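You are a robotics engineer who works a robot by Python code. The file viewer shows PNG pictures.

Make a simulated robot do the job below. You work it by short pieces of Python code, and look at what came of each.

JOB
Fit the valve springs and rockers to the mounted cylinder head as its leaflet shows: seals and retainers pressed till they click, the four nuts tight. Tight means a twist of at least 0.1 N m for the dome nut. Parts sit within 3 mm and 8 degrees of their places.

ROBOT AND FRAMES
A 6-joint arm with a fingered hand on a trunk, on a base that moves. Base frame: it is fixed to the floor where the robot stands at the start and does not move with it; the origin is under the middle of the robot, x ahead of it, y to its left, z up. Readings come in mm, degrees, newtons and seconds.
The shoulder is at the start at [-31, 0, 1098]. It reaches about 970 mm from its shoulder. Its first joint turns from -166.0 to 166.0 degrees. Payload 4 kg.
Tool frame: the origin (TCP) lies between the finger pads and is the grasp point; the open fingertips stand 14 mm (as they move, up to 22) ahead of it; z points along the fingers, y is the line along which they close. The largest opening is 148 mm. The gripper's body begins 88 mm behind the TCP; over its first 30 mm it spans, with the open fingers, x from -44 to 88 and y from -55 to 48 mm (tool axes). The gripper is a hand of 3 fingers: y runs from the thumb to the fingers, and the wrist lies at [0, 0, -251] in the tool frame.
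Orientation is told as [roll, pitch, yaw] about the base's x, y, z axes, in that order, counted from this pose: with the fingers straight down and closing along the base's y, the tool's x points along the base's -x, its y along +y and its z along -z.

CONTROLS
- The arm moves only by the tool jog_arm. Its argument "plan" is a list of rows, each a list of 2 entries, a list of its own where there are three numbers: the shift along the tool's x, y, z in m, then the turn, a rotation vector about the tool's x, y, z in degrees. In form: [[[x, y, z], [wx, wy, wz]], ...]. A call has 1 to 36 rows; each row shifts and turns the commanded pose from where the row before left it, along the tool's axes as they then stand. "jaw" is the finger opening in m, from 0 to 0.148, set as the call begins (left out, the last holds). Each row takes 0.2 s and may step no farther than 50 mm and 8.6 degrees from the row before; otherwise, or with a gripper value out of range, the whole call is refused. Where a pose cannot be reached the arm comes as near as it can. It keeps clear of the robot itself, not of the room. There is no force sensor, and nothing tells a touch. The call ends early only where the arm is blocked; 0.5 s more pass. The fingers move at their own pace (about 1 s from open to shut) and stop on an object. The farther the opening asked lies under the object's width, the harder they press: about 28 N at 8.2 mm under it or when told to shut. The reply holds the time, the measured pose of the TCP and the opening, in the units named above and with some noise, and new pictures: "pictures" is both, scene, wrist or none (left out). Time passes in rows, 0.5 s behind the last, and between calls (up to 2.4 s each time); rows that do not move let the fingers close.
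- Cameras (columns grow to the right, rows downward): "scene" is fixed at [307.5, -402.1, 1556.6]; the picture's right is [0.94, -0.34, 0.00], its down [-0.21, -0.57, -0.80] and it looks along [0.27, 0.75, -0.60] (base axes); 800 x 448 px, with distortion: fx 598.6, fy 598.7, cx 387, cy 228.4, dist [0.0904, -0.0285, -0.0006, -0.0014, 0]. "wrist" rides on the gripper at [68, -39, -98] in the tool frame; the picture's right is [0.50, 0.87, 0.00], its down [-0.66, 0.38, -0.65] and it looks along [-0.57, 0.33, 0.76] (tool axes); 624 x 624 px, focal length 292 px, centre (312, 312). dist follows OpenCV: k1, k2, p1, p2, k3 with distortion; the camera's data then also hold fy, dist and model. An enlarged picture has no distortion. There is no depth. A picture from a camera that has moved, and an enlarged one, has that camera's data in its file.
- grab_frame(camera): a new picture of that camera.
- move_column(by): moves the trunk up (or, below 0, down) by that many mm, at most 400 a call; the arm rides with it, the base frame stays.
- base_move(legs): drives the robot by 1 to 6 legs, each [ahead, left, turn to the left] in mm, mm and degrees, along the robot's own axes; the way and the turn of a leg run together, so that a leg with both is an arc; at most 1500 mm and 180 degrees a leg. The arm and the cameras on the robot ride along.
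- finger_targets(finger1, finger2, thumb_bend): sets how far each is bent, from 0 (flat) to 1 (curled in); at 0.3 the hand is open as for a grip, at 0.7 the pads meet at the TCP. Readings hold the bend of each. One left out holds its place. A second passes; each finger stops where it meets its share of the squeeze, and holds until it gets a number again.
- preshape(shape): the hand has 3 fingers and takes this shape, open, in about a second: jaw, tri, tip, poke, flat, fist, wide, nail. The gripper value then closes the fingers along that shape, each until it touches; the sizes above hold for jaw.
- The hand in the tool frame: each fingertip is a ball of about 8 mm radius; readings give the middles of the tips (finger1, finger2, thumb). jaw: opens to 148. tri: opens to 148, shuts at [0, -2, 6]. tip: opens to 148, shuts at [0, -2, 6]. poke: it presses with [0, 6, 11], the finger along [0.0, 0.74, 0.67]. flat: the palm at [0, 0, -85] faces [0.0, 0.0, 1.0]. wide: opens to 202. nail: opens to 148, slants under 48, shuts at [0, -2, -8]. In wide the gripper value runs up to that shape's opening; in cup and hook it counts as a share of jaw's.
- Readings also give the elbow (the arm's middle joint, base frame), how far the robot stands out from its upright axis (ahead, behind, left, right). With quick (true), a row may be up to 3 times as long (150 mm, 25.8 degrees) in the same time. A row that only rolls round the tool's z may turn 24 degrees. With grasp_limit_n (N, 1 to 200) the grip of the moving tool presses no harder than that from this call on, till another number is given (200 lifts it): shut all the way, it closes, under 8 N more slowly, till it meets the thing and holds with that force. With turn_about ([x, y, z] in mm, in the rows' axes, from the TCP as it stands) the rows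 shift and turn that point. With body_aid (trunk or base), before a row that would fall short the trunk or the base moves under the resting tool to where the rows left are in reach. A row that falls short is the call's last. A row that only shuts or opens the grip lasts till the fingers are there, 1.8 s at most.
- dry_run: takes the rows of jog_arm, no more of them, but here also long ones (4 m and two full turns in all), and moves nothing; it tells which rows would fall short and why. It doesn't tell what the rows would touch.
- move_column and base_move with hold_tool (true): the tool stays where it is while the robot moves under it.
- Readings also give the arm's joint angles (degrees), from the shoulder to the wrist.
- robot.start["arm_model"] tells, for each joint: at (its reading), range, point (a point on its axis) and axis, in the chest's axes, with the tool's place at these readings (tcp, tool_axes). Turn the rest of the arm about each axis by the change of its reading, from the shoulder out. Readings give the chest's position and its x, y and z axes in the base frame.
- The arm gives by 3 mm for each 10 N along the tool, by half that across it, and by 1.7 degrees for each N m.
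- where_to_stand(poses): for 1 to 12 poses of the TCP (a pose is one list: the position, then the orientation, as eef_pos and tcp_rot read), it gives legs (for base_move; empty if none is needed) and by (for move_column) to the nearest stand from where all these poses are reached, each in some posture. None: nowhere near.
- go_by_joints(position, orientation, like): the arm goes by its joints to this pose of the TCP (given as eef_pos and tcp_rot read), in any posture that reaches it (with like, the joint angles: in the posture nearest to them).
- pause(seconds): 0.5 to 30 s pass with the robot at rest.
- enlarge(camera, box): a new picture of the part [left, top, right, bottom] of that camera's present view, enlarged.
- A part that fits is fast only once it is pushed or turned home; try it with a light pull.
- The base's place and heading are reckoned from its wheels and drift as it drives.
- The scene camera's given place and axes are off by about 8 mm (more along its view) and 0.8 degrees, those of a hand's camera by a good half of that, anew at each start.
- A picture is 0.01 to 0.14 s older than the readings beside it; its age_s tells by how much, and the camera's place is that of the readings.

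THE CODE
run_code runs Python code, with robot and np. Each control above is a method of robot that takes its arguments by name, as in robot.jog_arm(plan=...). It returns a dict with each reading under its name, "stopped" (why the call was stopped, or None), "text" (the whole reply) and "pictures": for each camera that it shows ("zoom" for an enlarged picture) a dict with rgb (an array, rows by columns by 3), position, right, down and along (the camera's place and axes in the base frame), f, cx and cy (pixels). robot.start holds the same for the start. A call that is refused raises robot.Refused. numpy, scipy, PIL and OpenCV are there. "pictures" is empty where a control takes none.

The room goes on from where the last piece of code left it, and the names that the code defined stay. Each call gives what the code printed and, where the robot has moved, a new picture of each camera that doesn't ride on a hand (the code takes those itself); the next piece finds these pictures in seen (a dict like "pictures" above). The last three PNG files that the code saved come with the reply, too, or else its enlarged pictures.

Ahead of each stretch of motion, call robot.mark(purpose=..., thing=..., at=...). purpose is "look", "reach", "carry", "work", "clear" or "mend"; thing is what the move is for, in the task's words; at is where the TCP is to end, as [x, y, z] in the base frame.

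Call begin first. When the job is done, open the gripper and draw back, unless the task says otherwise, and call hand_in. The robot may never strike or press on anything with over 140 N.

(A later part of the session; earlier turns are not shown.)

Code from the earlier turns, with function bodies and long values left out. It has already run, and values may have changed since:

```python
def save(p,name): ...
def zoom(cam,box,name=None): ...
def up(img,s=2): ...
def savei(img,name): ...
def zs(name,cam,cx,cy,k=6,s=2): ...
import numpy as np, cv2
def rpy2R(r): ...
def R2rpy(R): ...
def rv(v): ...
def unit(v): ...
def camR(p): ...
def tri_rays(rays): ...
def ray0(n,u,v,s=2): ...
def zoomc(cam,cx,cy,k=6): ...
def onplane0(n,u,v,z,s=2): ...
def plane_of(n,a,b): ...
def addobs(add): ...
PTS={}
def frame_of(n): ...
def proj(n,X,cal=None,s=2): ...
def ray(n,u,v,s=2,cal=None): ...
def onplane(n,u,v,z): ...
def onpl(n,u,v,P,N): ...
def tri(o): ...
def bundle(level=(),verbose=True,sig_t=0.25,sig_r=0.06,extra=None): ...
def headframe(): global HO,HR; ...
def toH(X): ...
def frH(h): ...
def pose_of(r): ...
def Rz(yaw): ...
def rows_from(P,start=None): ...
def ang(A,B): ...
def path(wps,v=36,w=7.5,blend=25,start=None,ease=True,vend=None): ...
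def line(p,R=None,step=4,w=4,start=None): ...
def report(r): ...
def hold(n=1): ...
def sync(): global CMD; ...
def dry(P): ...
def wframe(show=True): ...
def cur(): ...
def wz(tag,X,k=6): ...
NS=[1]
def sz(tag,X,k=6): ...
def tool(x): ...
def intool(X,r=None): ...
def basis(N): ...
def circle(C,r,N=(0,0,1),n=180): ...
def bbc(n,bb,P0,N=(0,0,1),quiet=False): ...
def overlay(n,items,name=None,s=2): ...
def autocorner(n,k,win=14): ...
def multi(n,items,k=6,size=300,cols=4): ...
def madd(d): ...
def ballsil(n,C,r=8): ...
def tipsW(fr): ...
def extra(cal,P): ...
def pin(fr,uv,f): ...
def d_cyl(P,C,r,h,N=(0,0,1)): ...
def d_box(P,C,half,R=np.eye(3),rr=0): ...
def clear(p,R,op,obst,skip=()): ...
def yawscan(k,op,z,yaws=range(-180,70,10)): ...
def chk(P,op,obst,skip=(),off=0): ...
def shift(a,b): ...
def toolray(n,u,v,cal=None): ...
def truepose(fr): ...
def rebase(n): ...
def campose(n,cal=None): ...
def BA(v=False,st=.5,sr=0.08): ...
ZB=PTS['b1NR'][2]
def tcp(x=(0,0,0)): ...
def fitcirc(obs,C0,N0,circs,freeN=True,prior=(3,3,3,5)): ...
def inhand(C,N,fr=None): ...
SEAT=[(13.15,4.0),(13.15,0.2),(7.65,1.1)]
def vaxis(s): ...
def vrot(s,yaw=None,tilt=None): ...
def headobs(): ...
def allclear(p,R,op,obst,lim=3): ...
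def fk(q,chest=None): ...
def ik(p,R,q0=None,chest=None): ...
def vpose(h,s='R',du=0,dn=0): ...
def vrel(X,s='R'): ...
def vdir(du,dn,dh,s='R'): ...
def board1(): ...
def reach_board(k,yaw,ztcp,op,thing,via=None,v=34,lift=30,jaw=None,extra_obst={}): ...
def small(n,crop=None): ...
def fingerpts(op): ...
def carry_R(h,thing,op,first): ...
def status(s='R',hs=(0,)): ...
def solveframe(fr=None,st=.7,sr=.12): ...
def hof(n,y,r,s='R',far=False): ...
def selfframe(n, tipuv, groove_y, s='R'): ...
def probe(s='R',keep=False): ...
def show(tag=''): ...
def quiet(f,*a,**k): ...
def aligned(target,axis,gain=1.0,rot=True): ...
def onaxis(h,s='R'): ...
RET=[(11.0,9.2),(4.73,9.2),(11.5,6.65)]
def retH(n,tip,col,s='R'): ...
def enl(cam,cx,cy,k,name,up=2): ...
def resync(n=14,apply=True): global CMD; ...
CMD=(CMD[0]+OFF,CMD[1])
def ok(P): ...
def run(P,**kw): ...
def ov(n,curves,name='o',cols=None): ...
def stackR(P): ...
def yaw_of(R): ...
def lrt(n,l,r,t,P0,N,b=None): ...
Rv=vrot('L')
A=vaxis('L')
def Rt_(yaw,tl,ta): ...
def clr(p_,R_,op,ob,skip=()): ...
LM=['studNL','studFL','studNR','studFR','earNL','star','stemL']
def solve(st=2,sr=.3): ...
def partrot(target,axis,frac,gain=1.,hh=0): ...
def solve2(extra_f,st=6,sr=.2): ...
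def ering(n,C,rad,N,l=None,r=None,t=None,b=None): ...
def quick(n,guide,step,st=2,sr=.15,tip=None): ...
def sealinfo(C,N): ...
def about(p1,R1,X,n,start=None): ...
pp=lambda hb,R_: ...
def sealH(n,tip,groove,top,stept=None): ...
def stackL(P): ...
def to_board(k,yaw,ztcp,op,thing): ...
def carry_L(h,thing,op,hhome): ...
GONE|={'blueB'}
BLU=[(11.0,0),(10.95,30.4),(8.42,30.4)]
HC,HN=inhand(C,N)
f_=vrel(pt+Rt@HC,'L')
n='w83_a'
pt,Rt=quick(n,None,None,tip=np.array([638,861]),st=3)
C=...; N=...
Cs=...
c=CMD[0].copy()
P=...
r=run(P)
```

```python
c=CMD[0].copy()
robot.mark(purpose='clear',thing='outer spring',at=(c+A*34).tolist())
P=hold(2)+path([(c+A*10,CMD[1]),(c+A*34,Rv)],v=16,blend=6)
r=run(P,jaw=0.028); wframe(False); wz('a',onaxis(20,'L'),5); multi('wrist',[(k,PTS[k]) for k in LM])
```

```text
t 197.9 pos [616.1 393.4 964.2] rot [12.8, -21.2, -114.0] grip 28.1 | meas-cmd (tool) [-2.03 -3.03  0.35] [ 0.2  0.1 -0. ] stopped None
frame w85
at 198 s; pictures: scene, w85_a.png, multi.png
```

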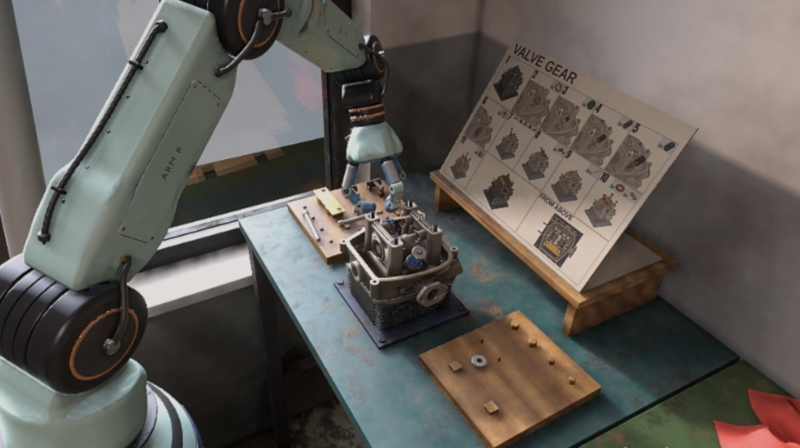

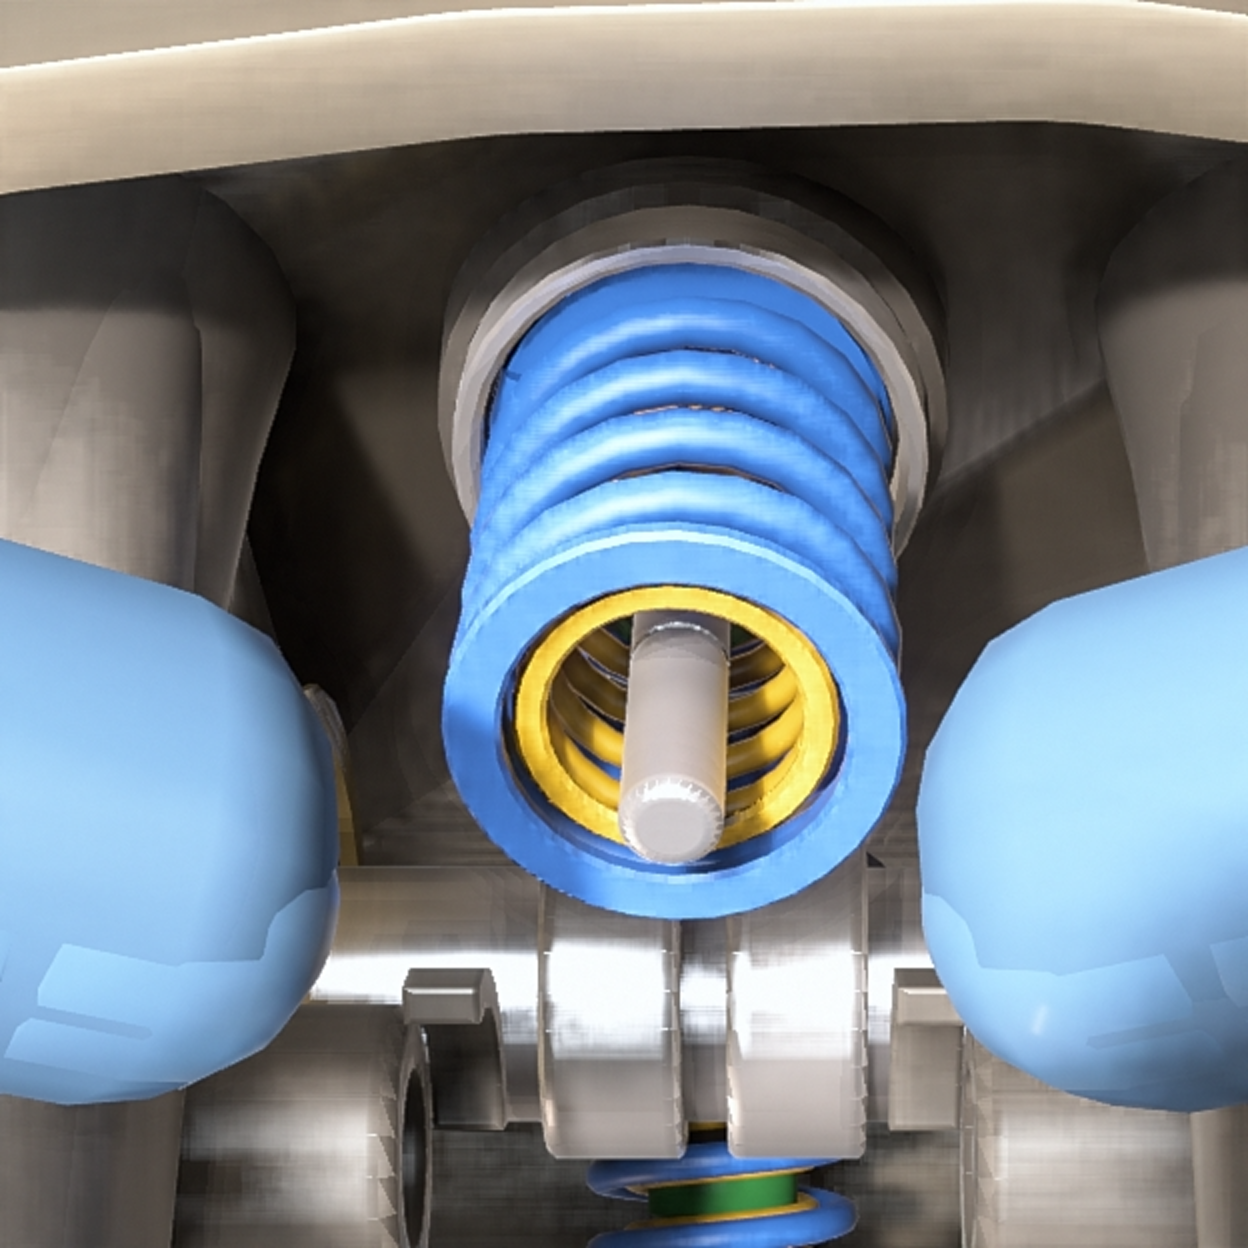

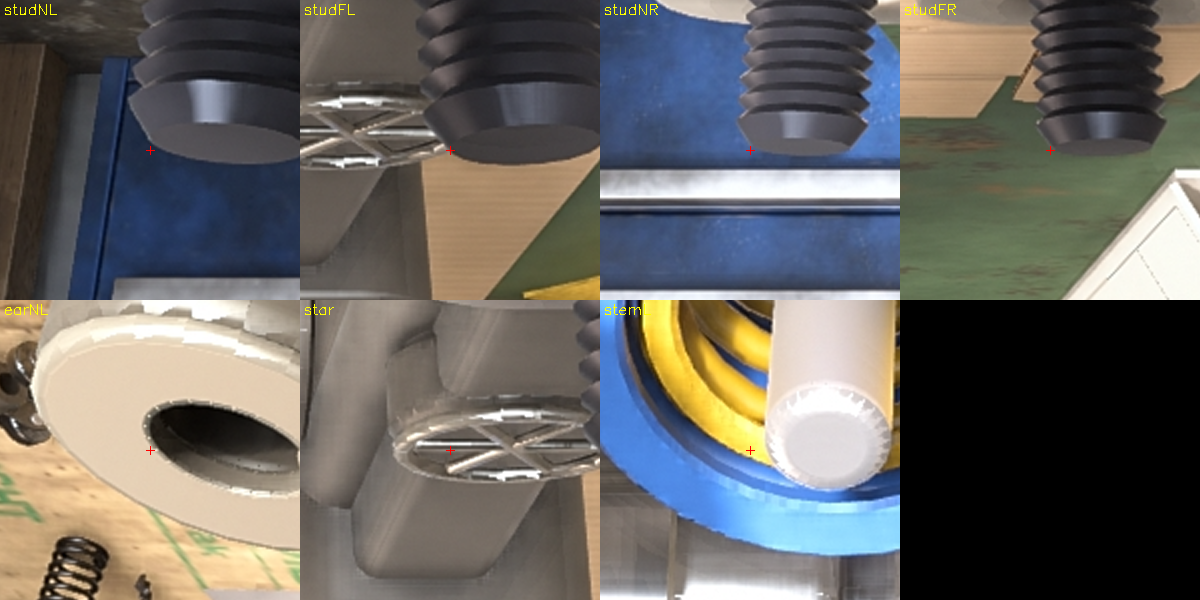

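```python
madd({'studNL':(230,142),'studFL':(528,145),'studNR':(804,146),'studFR':(1103,148),'star':(514,444),'stemL':(828,442)})
n='w85_a'; solve(st=3)
C,N=fitcirc([(n,1,(672,543)),(n,1,(445,722)),(n,1,(903,730)),(n,1,(680,918)),(n,2,(672,582)),(n,2,(494,722)),(n,2,(853,730)),(n,2,(678,883))],onaxis(1.1,'L'),A,BLU,prior=(.5,.5,2,1))
print('blue foot',vrel(C,'L'),'top',vrel(C+N*30.4,'L'))
EB=np.array([-1.3,-.7,0.6])
g=to_board('retA',-129,ZB+7.4,33,'retainer')
wz('a',PTS['retA'],4); ov(cur()+'_a',[circle(PTS['retA'],11),circle(PTS['retA'],4.73)])
```

```text
w85 [ 0.04  0.08 -0.11 -2.7  -0.58  0.38] res px [ 0. -0. -1. -0.  1. -1.  0. -2.  1.  1. -1.  2.]
res px [-5. -0.  0. -3.  4.  4.  3.  2.] sd [0.34 0.36 0.33 0.36 0.68]
blue foot [-0.14 -1.13  2.31] top [-0.16 -1.01 32.71]
rows 15 least clearance (6.6, 'blk2:f2.0', 14)
t 201.3 pos [684.5 133.7 826.2] rot [0.2, -0.3, -128.9] grip 32.4 | meas-cmd (tool) [-0.88 -0.41  0.21] [-0.2 -0.3 -0.1] stopped None
[[20.6, 12.6, -8.1], [-20.8, 12.3, -8.0], [-0.2, -24.3, -7.8]]
frame w86
at 201 s; pictures: scene, w86_a.png, o.png
```

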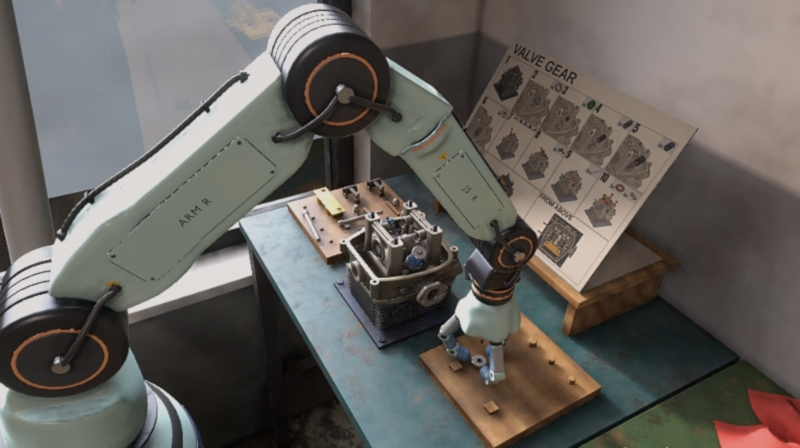

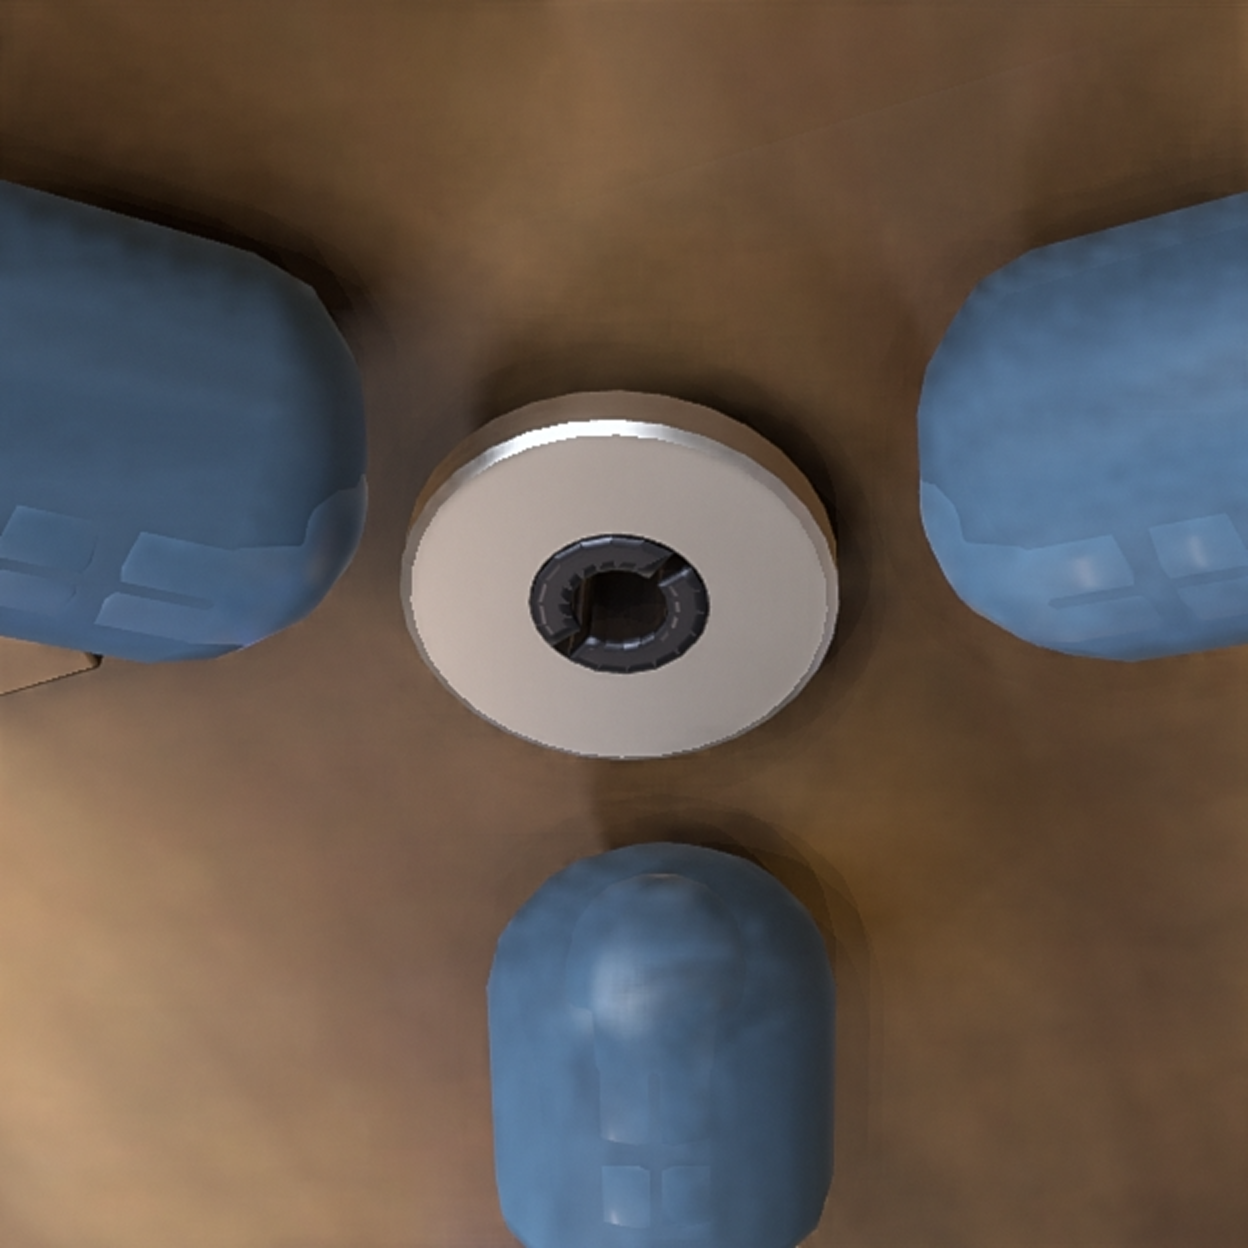

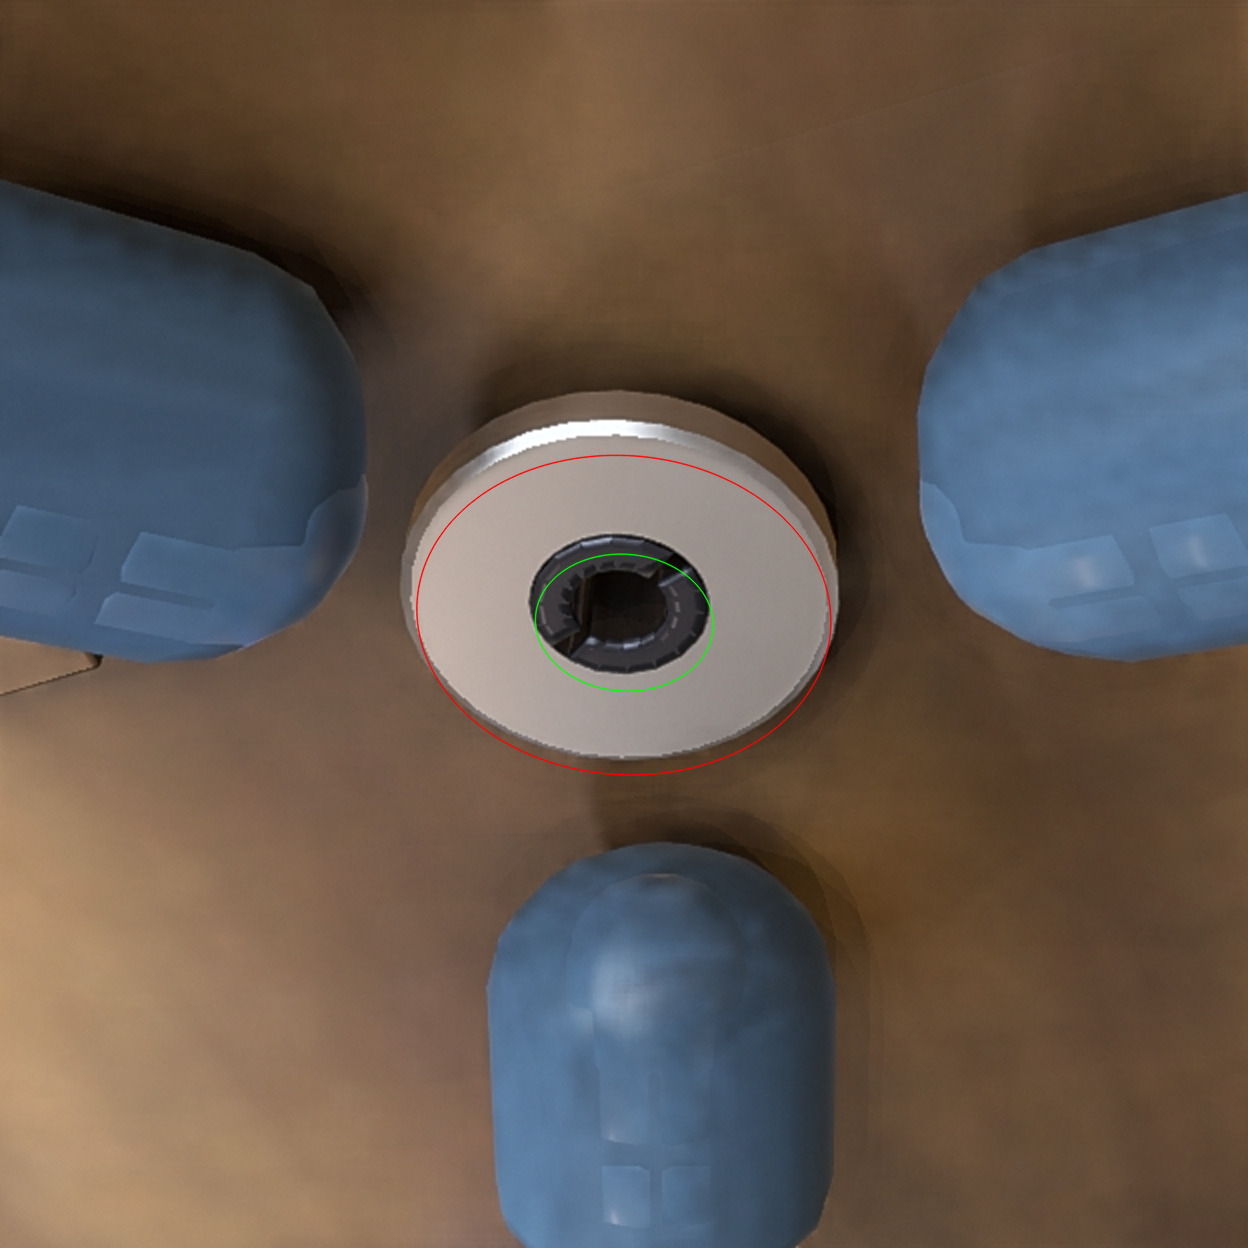

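```python
n='w86_a'
C,N=fitcirc([(n,0,(618,436)),(n,0,(411,592)),(n,0,(827,602)),(n,0,(622,756)),(n,1,(618,533)),(n,1,(529,602)),(n,1,(710,604)),(n,1,(620,673)),(n,2,(618,390)),(n,2,(480,427)),(n,2,(760,431))],np.r_[PTS['retA'][:2],ZB],np.array([0,0,1.]),RET,prior=(3,3,1,.2))
h_,_=inhand(C,N)
d=CMD[1]@(h_-np.array([-.7,0.1,7.7])); print(d); d[2]=np.clip(d[2],-.5,1.0)
r=run([(CMD[0]+d,CMD[1])]); r=run(hold(1),jaw=0.0,grasp_limit_n=5); print(r['fingertips']); wframe(False); wz('a',tcp([0,0,-1]),5)
```

```text
res px [-6. -2. -2. -1. -2.  1.  0.  2.  3.  2.  5.] sd [0.23 0.08 0.3  0.19 0.2 ]
in hand [ 0.33 -1.67  6.21] axis [-0.  0. -1.] tilt 0.1
[-0.73  1.92  1.49]
t 201.8 pos [684.5 135.4 827.9] rot [0.2, -0.3, -128.9] grip 32.4 | meas-cmd (tool) [-0.59  0.3  -0.49] [-0.2 -0.3 -0.1] stopped None
t 203.1 pos [684.6 135.2 827.9] rot [0.2, -0.3, -128.9] grip 16.0 | meas-cmd (tool) [-0.69  0.5  -0.49] [-0.2 -0.3 -0.1] stopped None
[[14.3, 8.4, -8.6], [-14.1, 7.8, -6.9], [-0.1, -16.3, -8.2]]
frame w87
at 203 s; pictures: scene, w87_a.png
```

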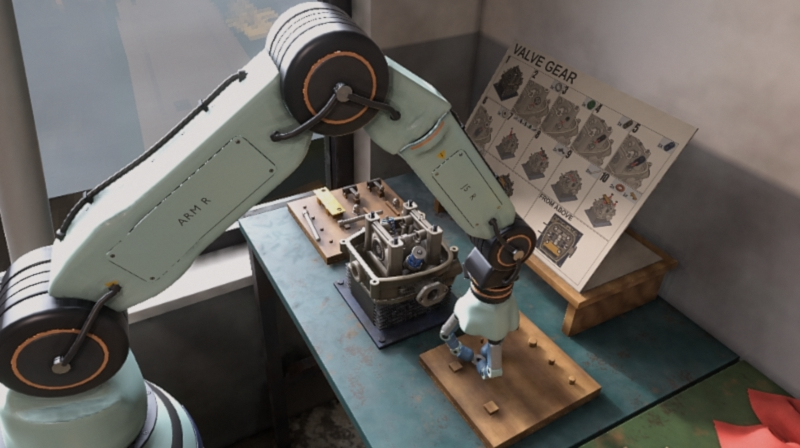

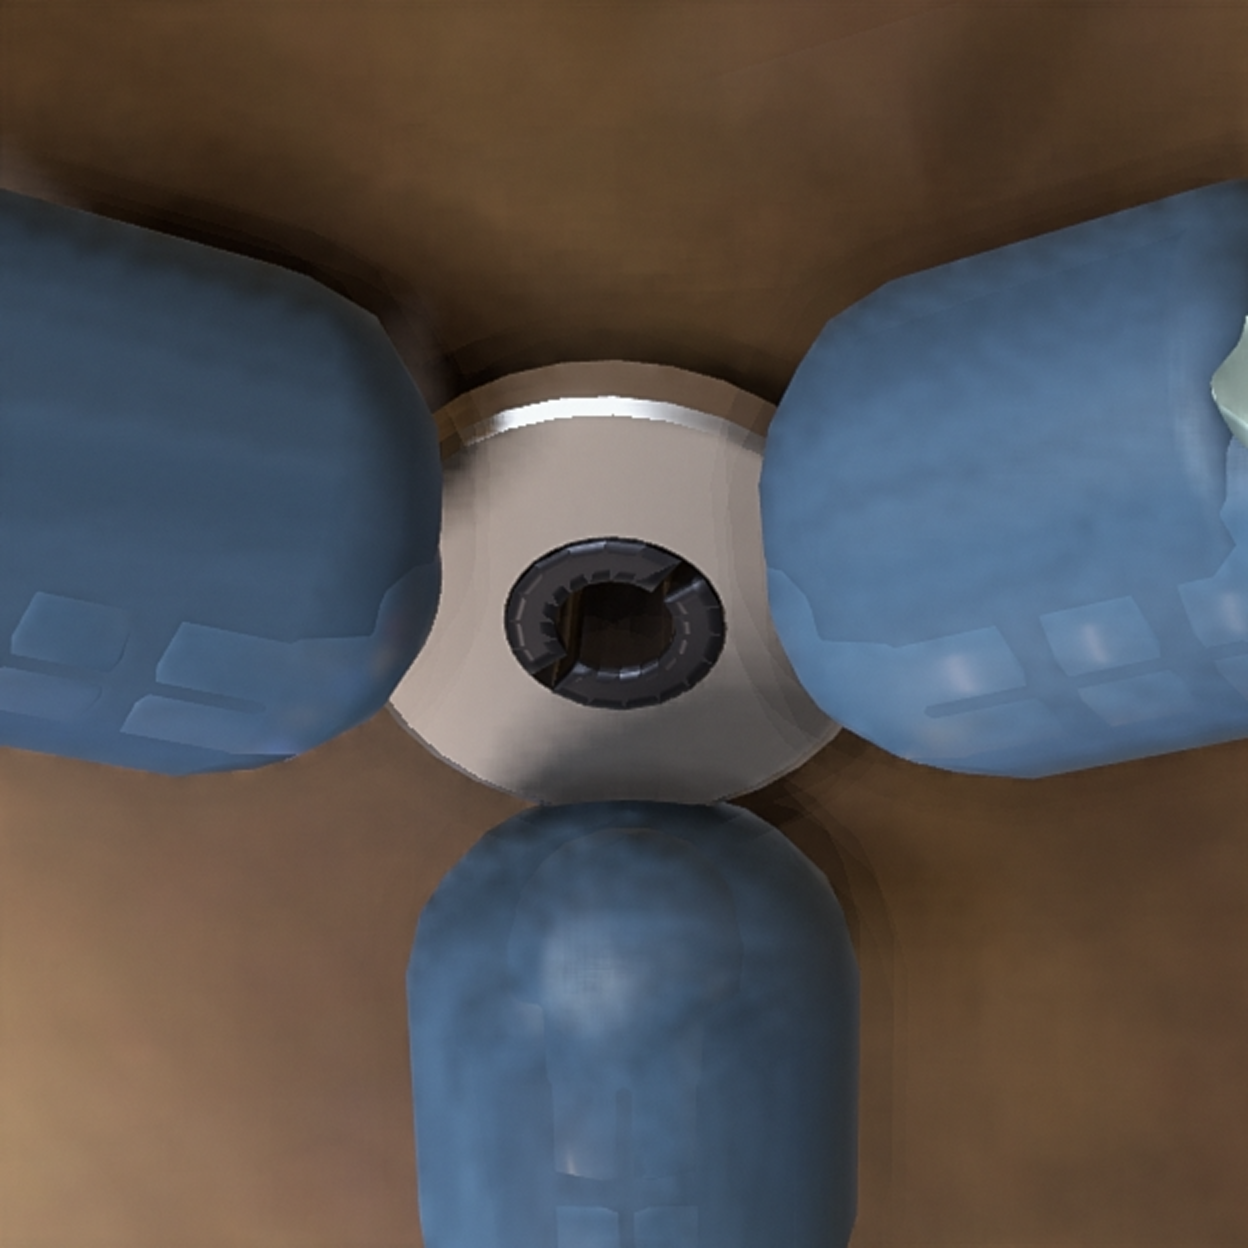

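```python
GONE|={'retA'}; HC=np.array([-.7,0,7.7]); HN=np.array([0,0,-1.]); EL=vdir(-1.3,.4,-.5,'L')
carry_L(43.5,'retainer',16,26.4)
wz('a',onaxis(42,'L'),4.5); multi('wrist',[(k,PTS[k]) for k in LM])
```

```text
rows 15 least clearance (11.6, 'blk2:f2.0', 0)
part lowest over head 1000.0
t 206.5 pos [616.9 393.3 964.9] rot [12.9, -21.4, -113.8] grip 16.4 | meas-cmd (tool) [-1.74 -1.89  0.09] [ 0.03 -0.05 -0.23] stopped None
[[14.3, 8.4, -8.6], [-14.7, 8.3, -8.5], [-0.1, -16.3, -8.2]]
frame w88
at 206 s; pictures: scene, w88_a.png, multi.png
```

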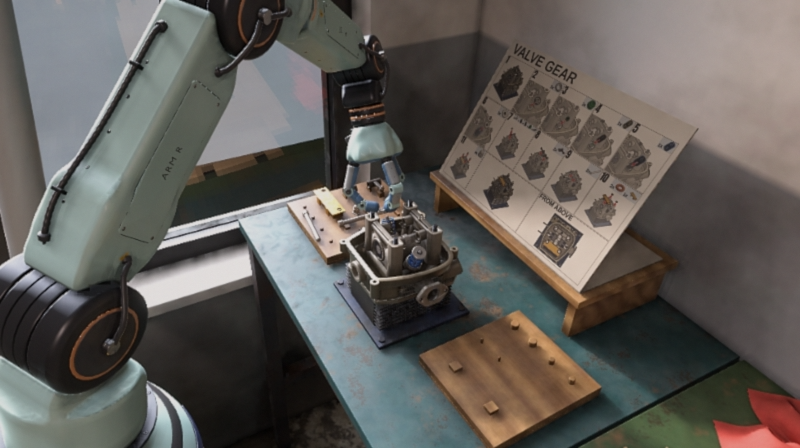

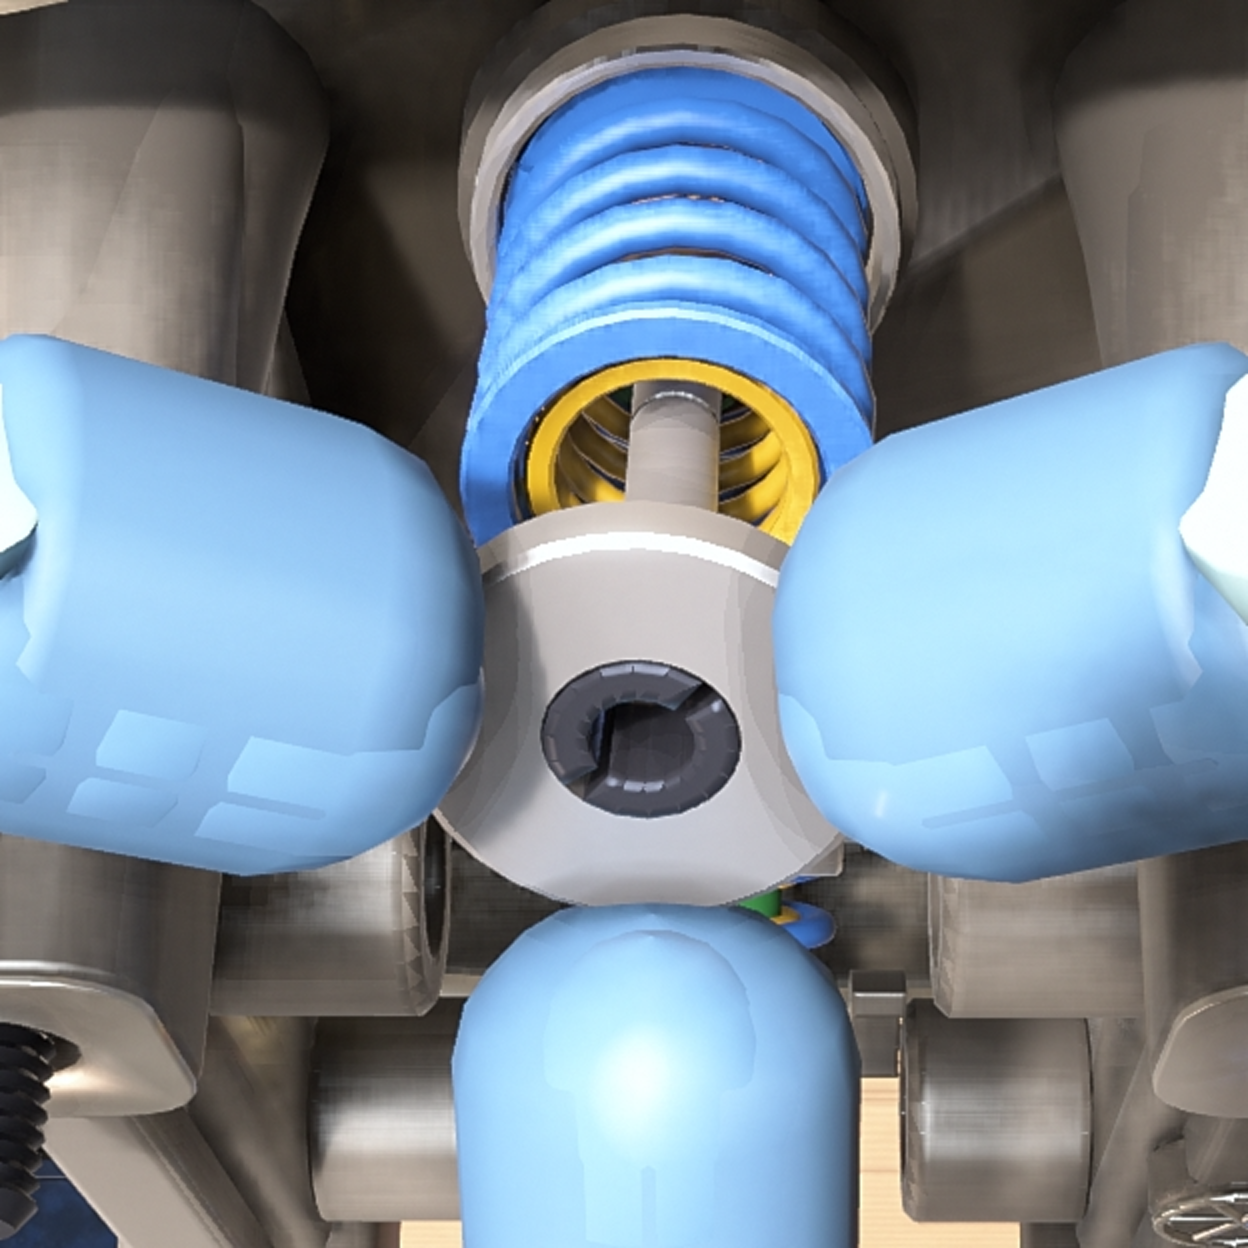

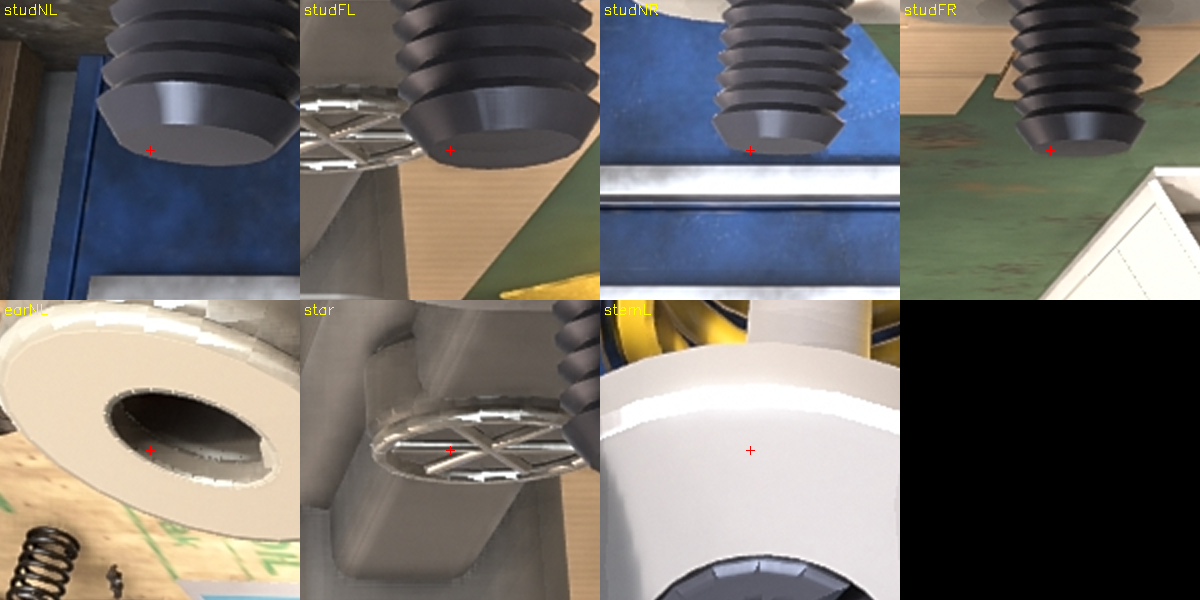

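```python
madd({'studNL':(200,144),'studFL':(505,148),'studNR':(779,146),'studFR':(1082,148),'star':(491,446),'earNL':(191,437)})
n='w88_a'; solve(st=3); pt,Rt=truepose(cur()); print('true-cmd',vrel(PTS['padL']+pt-CMD[0],'L'))
C,N=fitcirc([(n,0,(635,549)),(n,0,(500,581)),(n,0,(770,584)),(n,0,(470,852)),(n,0,(550,898)),(n,0,(800,864)),(n,1,(638,659)),(n,1,(541,737)),(n,1,(741,739)),(n,1,(642,818)),(n,2,(635,501)),(n,2,(500,534)),(n,2,(780,540))],pt+Rt@HC,Rt@HN,RET,prior=(3,3,.6,3))
HC,HN=inhand(C,N); print('foot',vrel(C,'L'),'top',vrel(C+N*9.2,'L'))
ov(n,[circle(C+N*h,r_,N) for r_,h in RET]+[circle(onaxis(24.7,'L'),2.48,A)])
pa,Ra=partrot(onaxis(39.6,'L'),A,.7,gain=1)
r=run(line(pa,Ra,step=2.5)); wframe(False); wz('a',onaxis(42,'L'),4.5); multi('wrist',[(k,PTS[k]) for k in LM])
```

```text
w88 [-0.07  0.02  0.17 -2.36 -0.8  -0.12] res px [ 1.  0. -1.  1. -0. -1.  0. -1.  0. -0. -0.  1.]
true-cmd [-2.16  0.48 -0.22]
res px [-2. -2. -3. -0.  2. -1.  1. -2.  0.  2.  4.  3.  2.] sd [0.39 0.09 0.4  0.52 0.49]
in hand [ 0.58 -0.93  6.99] axis [ 0.    0.01 -1.  ] tilt 0.6
foot [-1.02 -1.49 44.49] top [-0.93 -1.47 53.69]
t 207.5 pos [618.9 390.5 960.7] rot [13.3, -21.3, -114.1] grip 16.4 | meas-cmd (tool) [-0.92 -1.55  0.3 ] [ 0.12 -0.11  0.06] stopped None
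frame w89
at 207 s; pictures: scene, o.png, w89_a.png, multi.png
```

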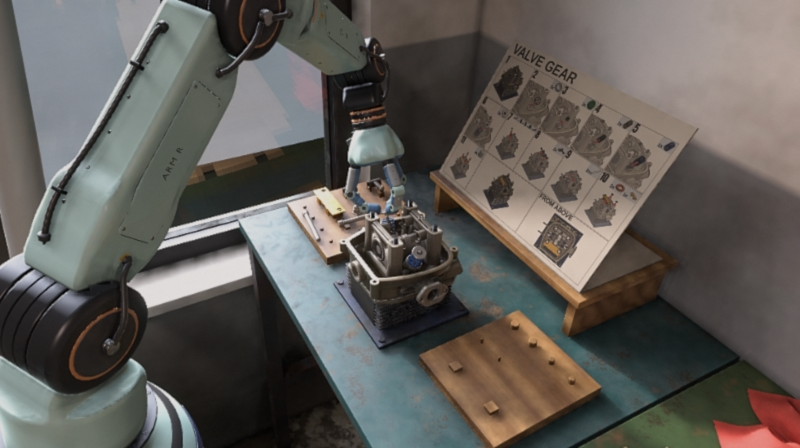

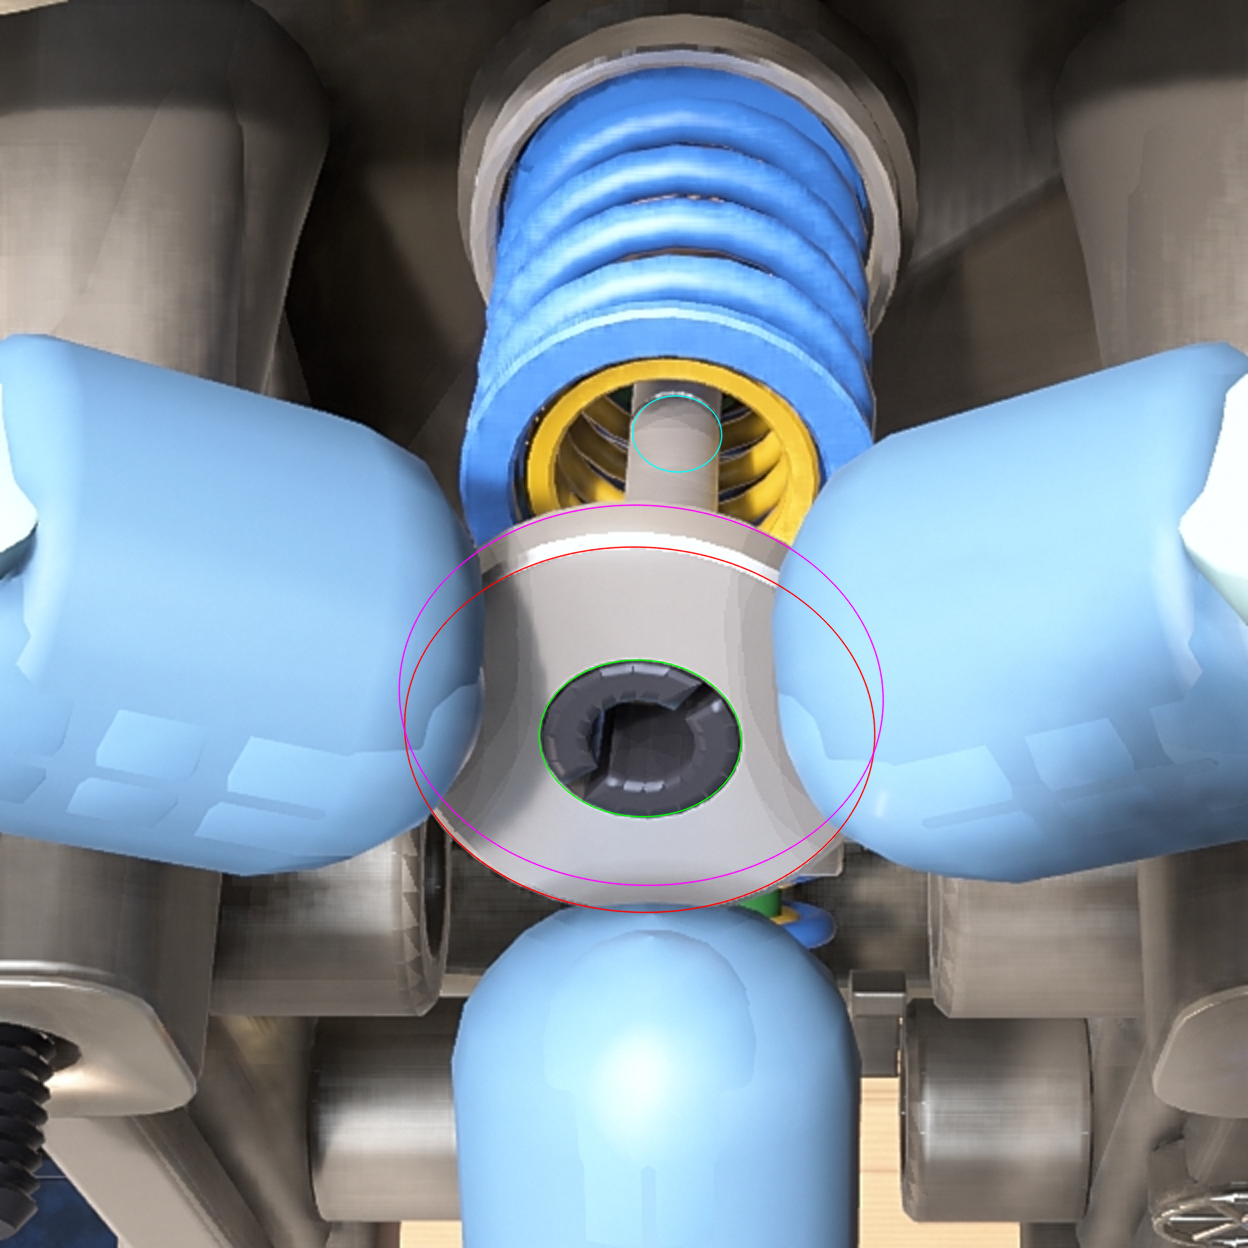

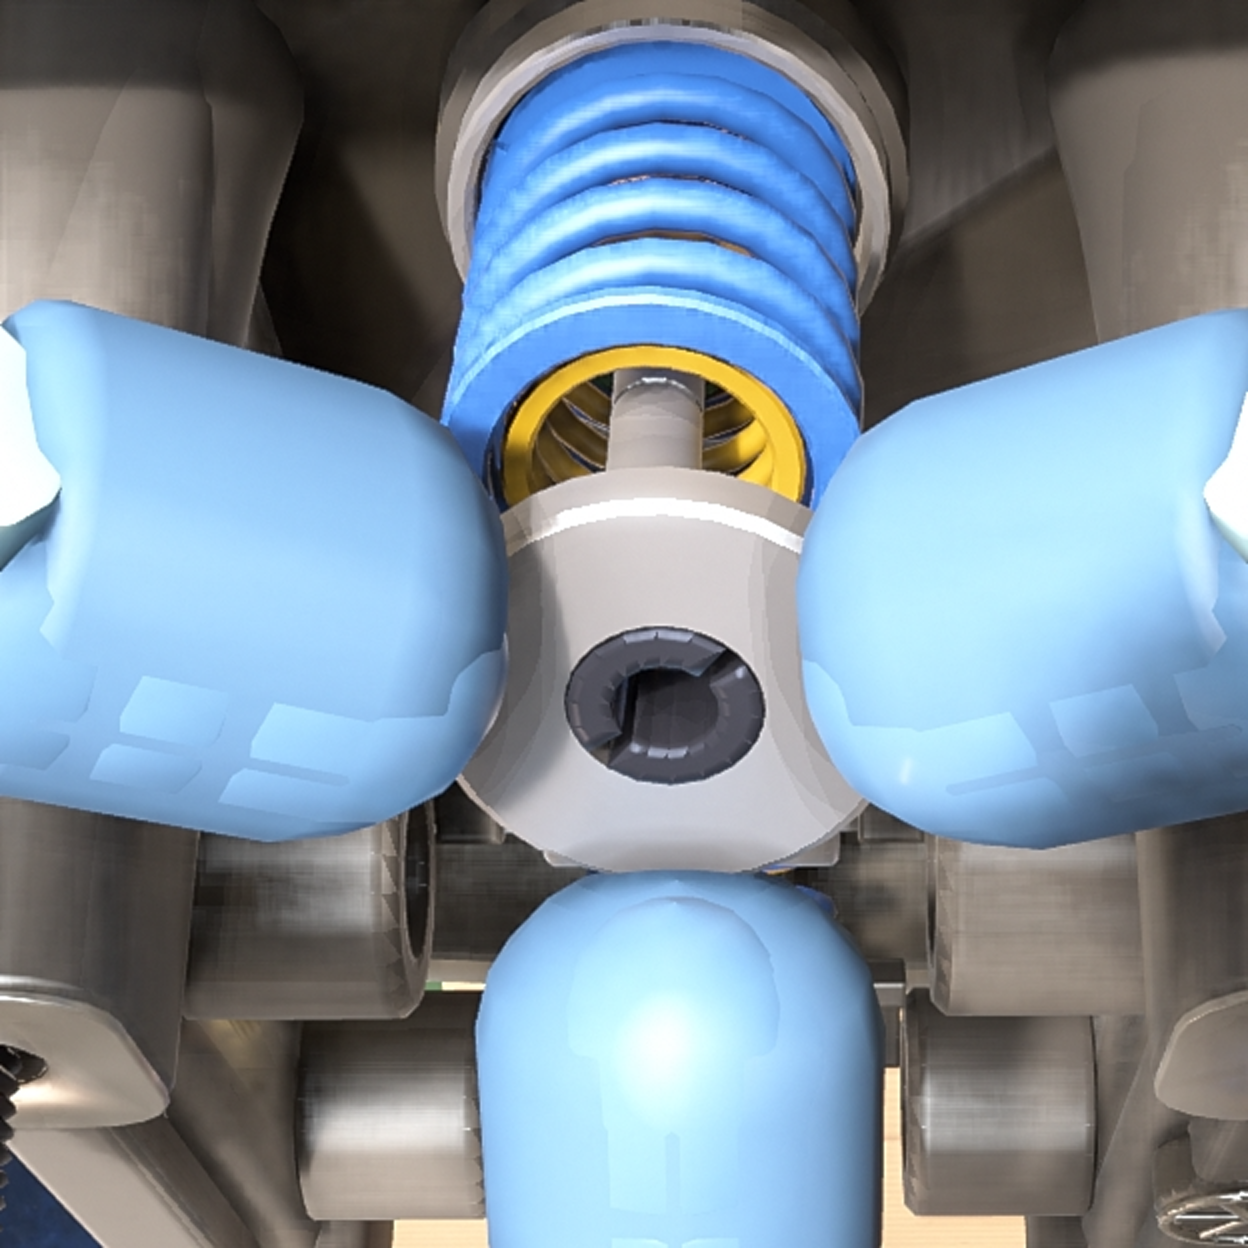

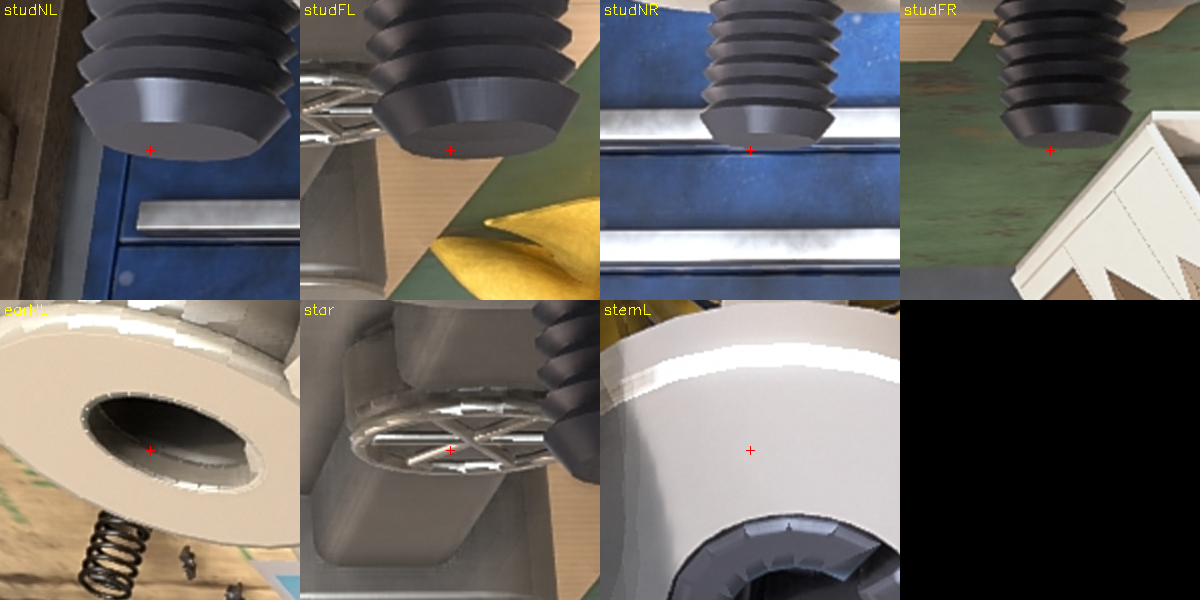

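```python
madd({'studNL':(180,141),'studFL':(478,139),'studNR':(767,141),'studFR':(1067,140),'star':(468,437),'earNL':(173,442)})
n='w89_a'; solve(st=3); pt,Rt=truepose(cur()); print('true-cmd',vrel(PTS['padL']+pt-CMD[0],'L'))
AR=vaxis('R')
for h in (35.55,):
    for bb in [(421,904,361,780),(559,768,487,667)]:
        Cc,rad=lrt('w46_a',bb[0],bb[1],bb[2],onaxis(h,'R'),AR,b=bb[3]); print(vrel(Cc,'R'),rad)
print('rim', hof('w46_a',318,11.5,'R'))
sz('v',onaxis(44,'L'),6); ov('s%d_v'%NS[0],[circle(pt+Rt@(HC+HN*h),r_,Rt@HN) for r_,h in RET]+[circle(PTS['stemL'],2.48,A),circle(onaxis(31.5,'L'),11,A)])
```

```text
w89 [-0.11 -0.13  0.07 -1.3  -0.13  0.11] res px [ 0.  0. -0. -0. -1. -1. -1. -1. -0. -0.  2.  2.]
true-cmd [-1.06  0.22  0.3 ]
[ 1.11  0.96 35.55] 10.970570723719712
[ 1.09  0.91 35.55] 4.736432088370978
rim 33.96337546753439
s19_v
at 207 s; pictures: s19_v.png, o.png
```

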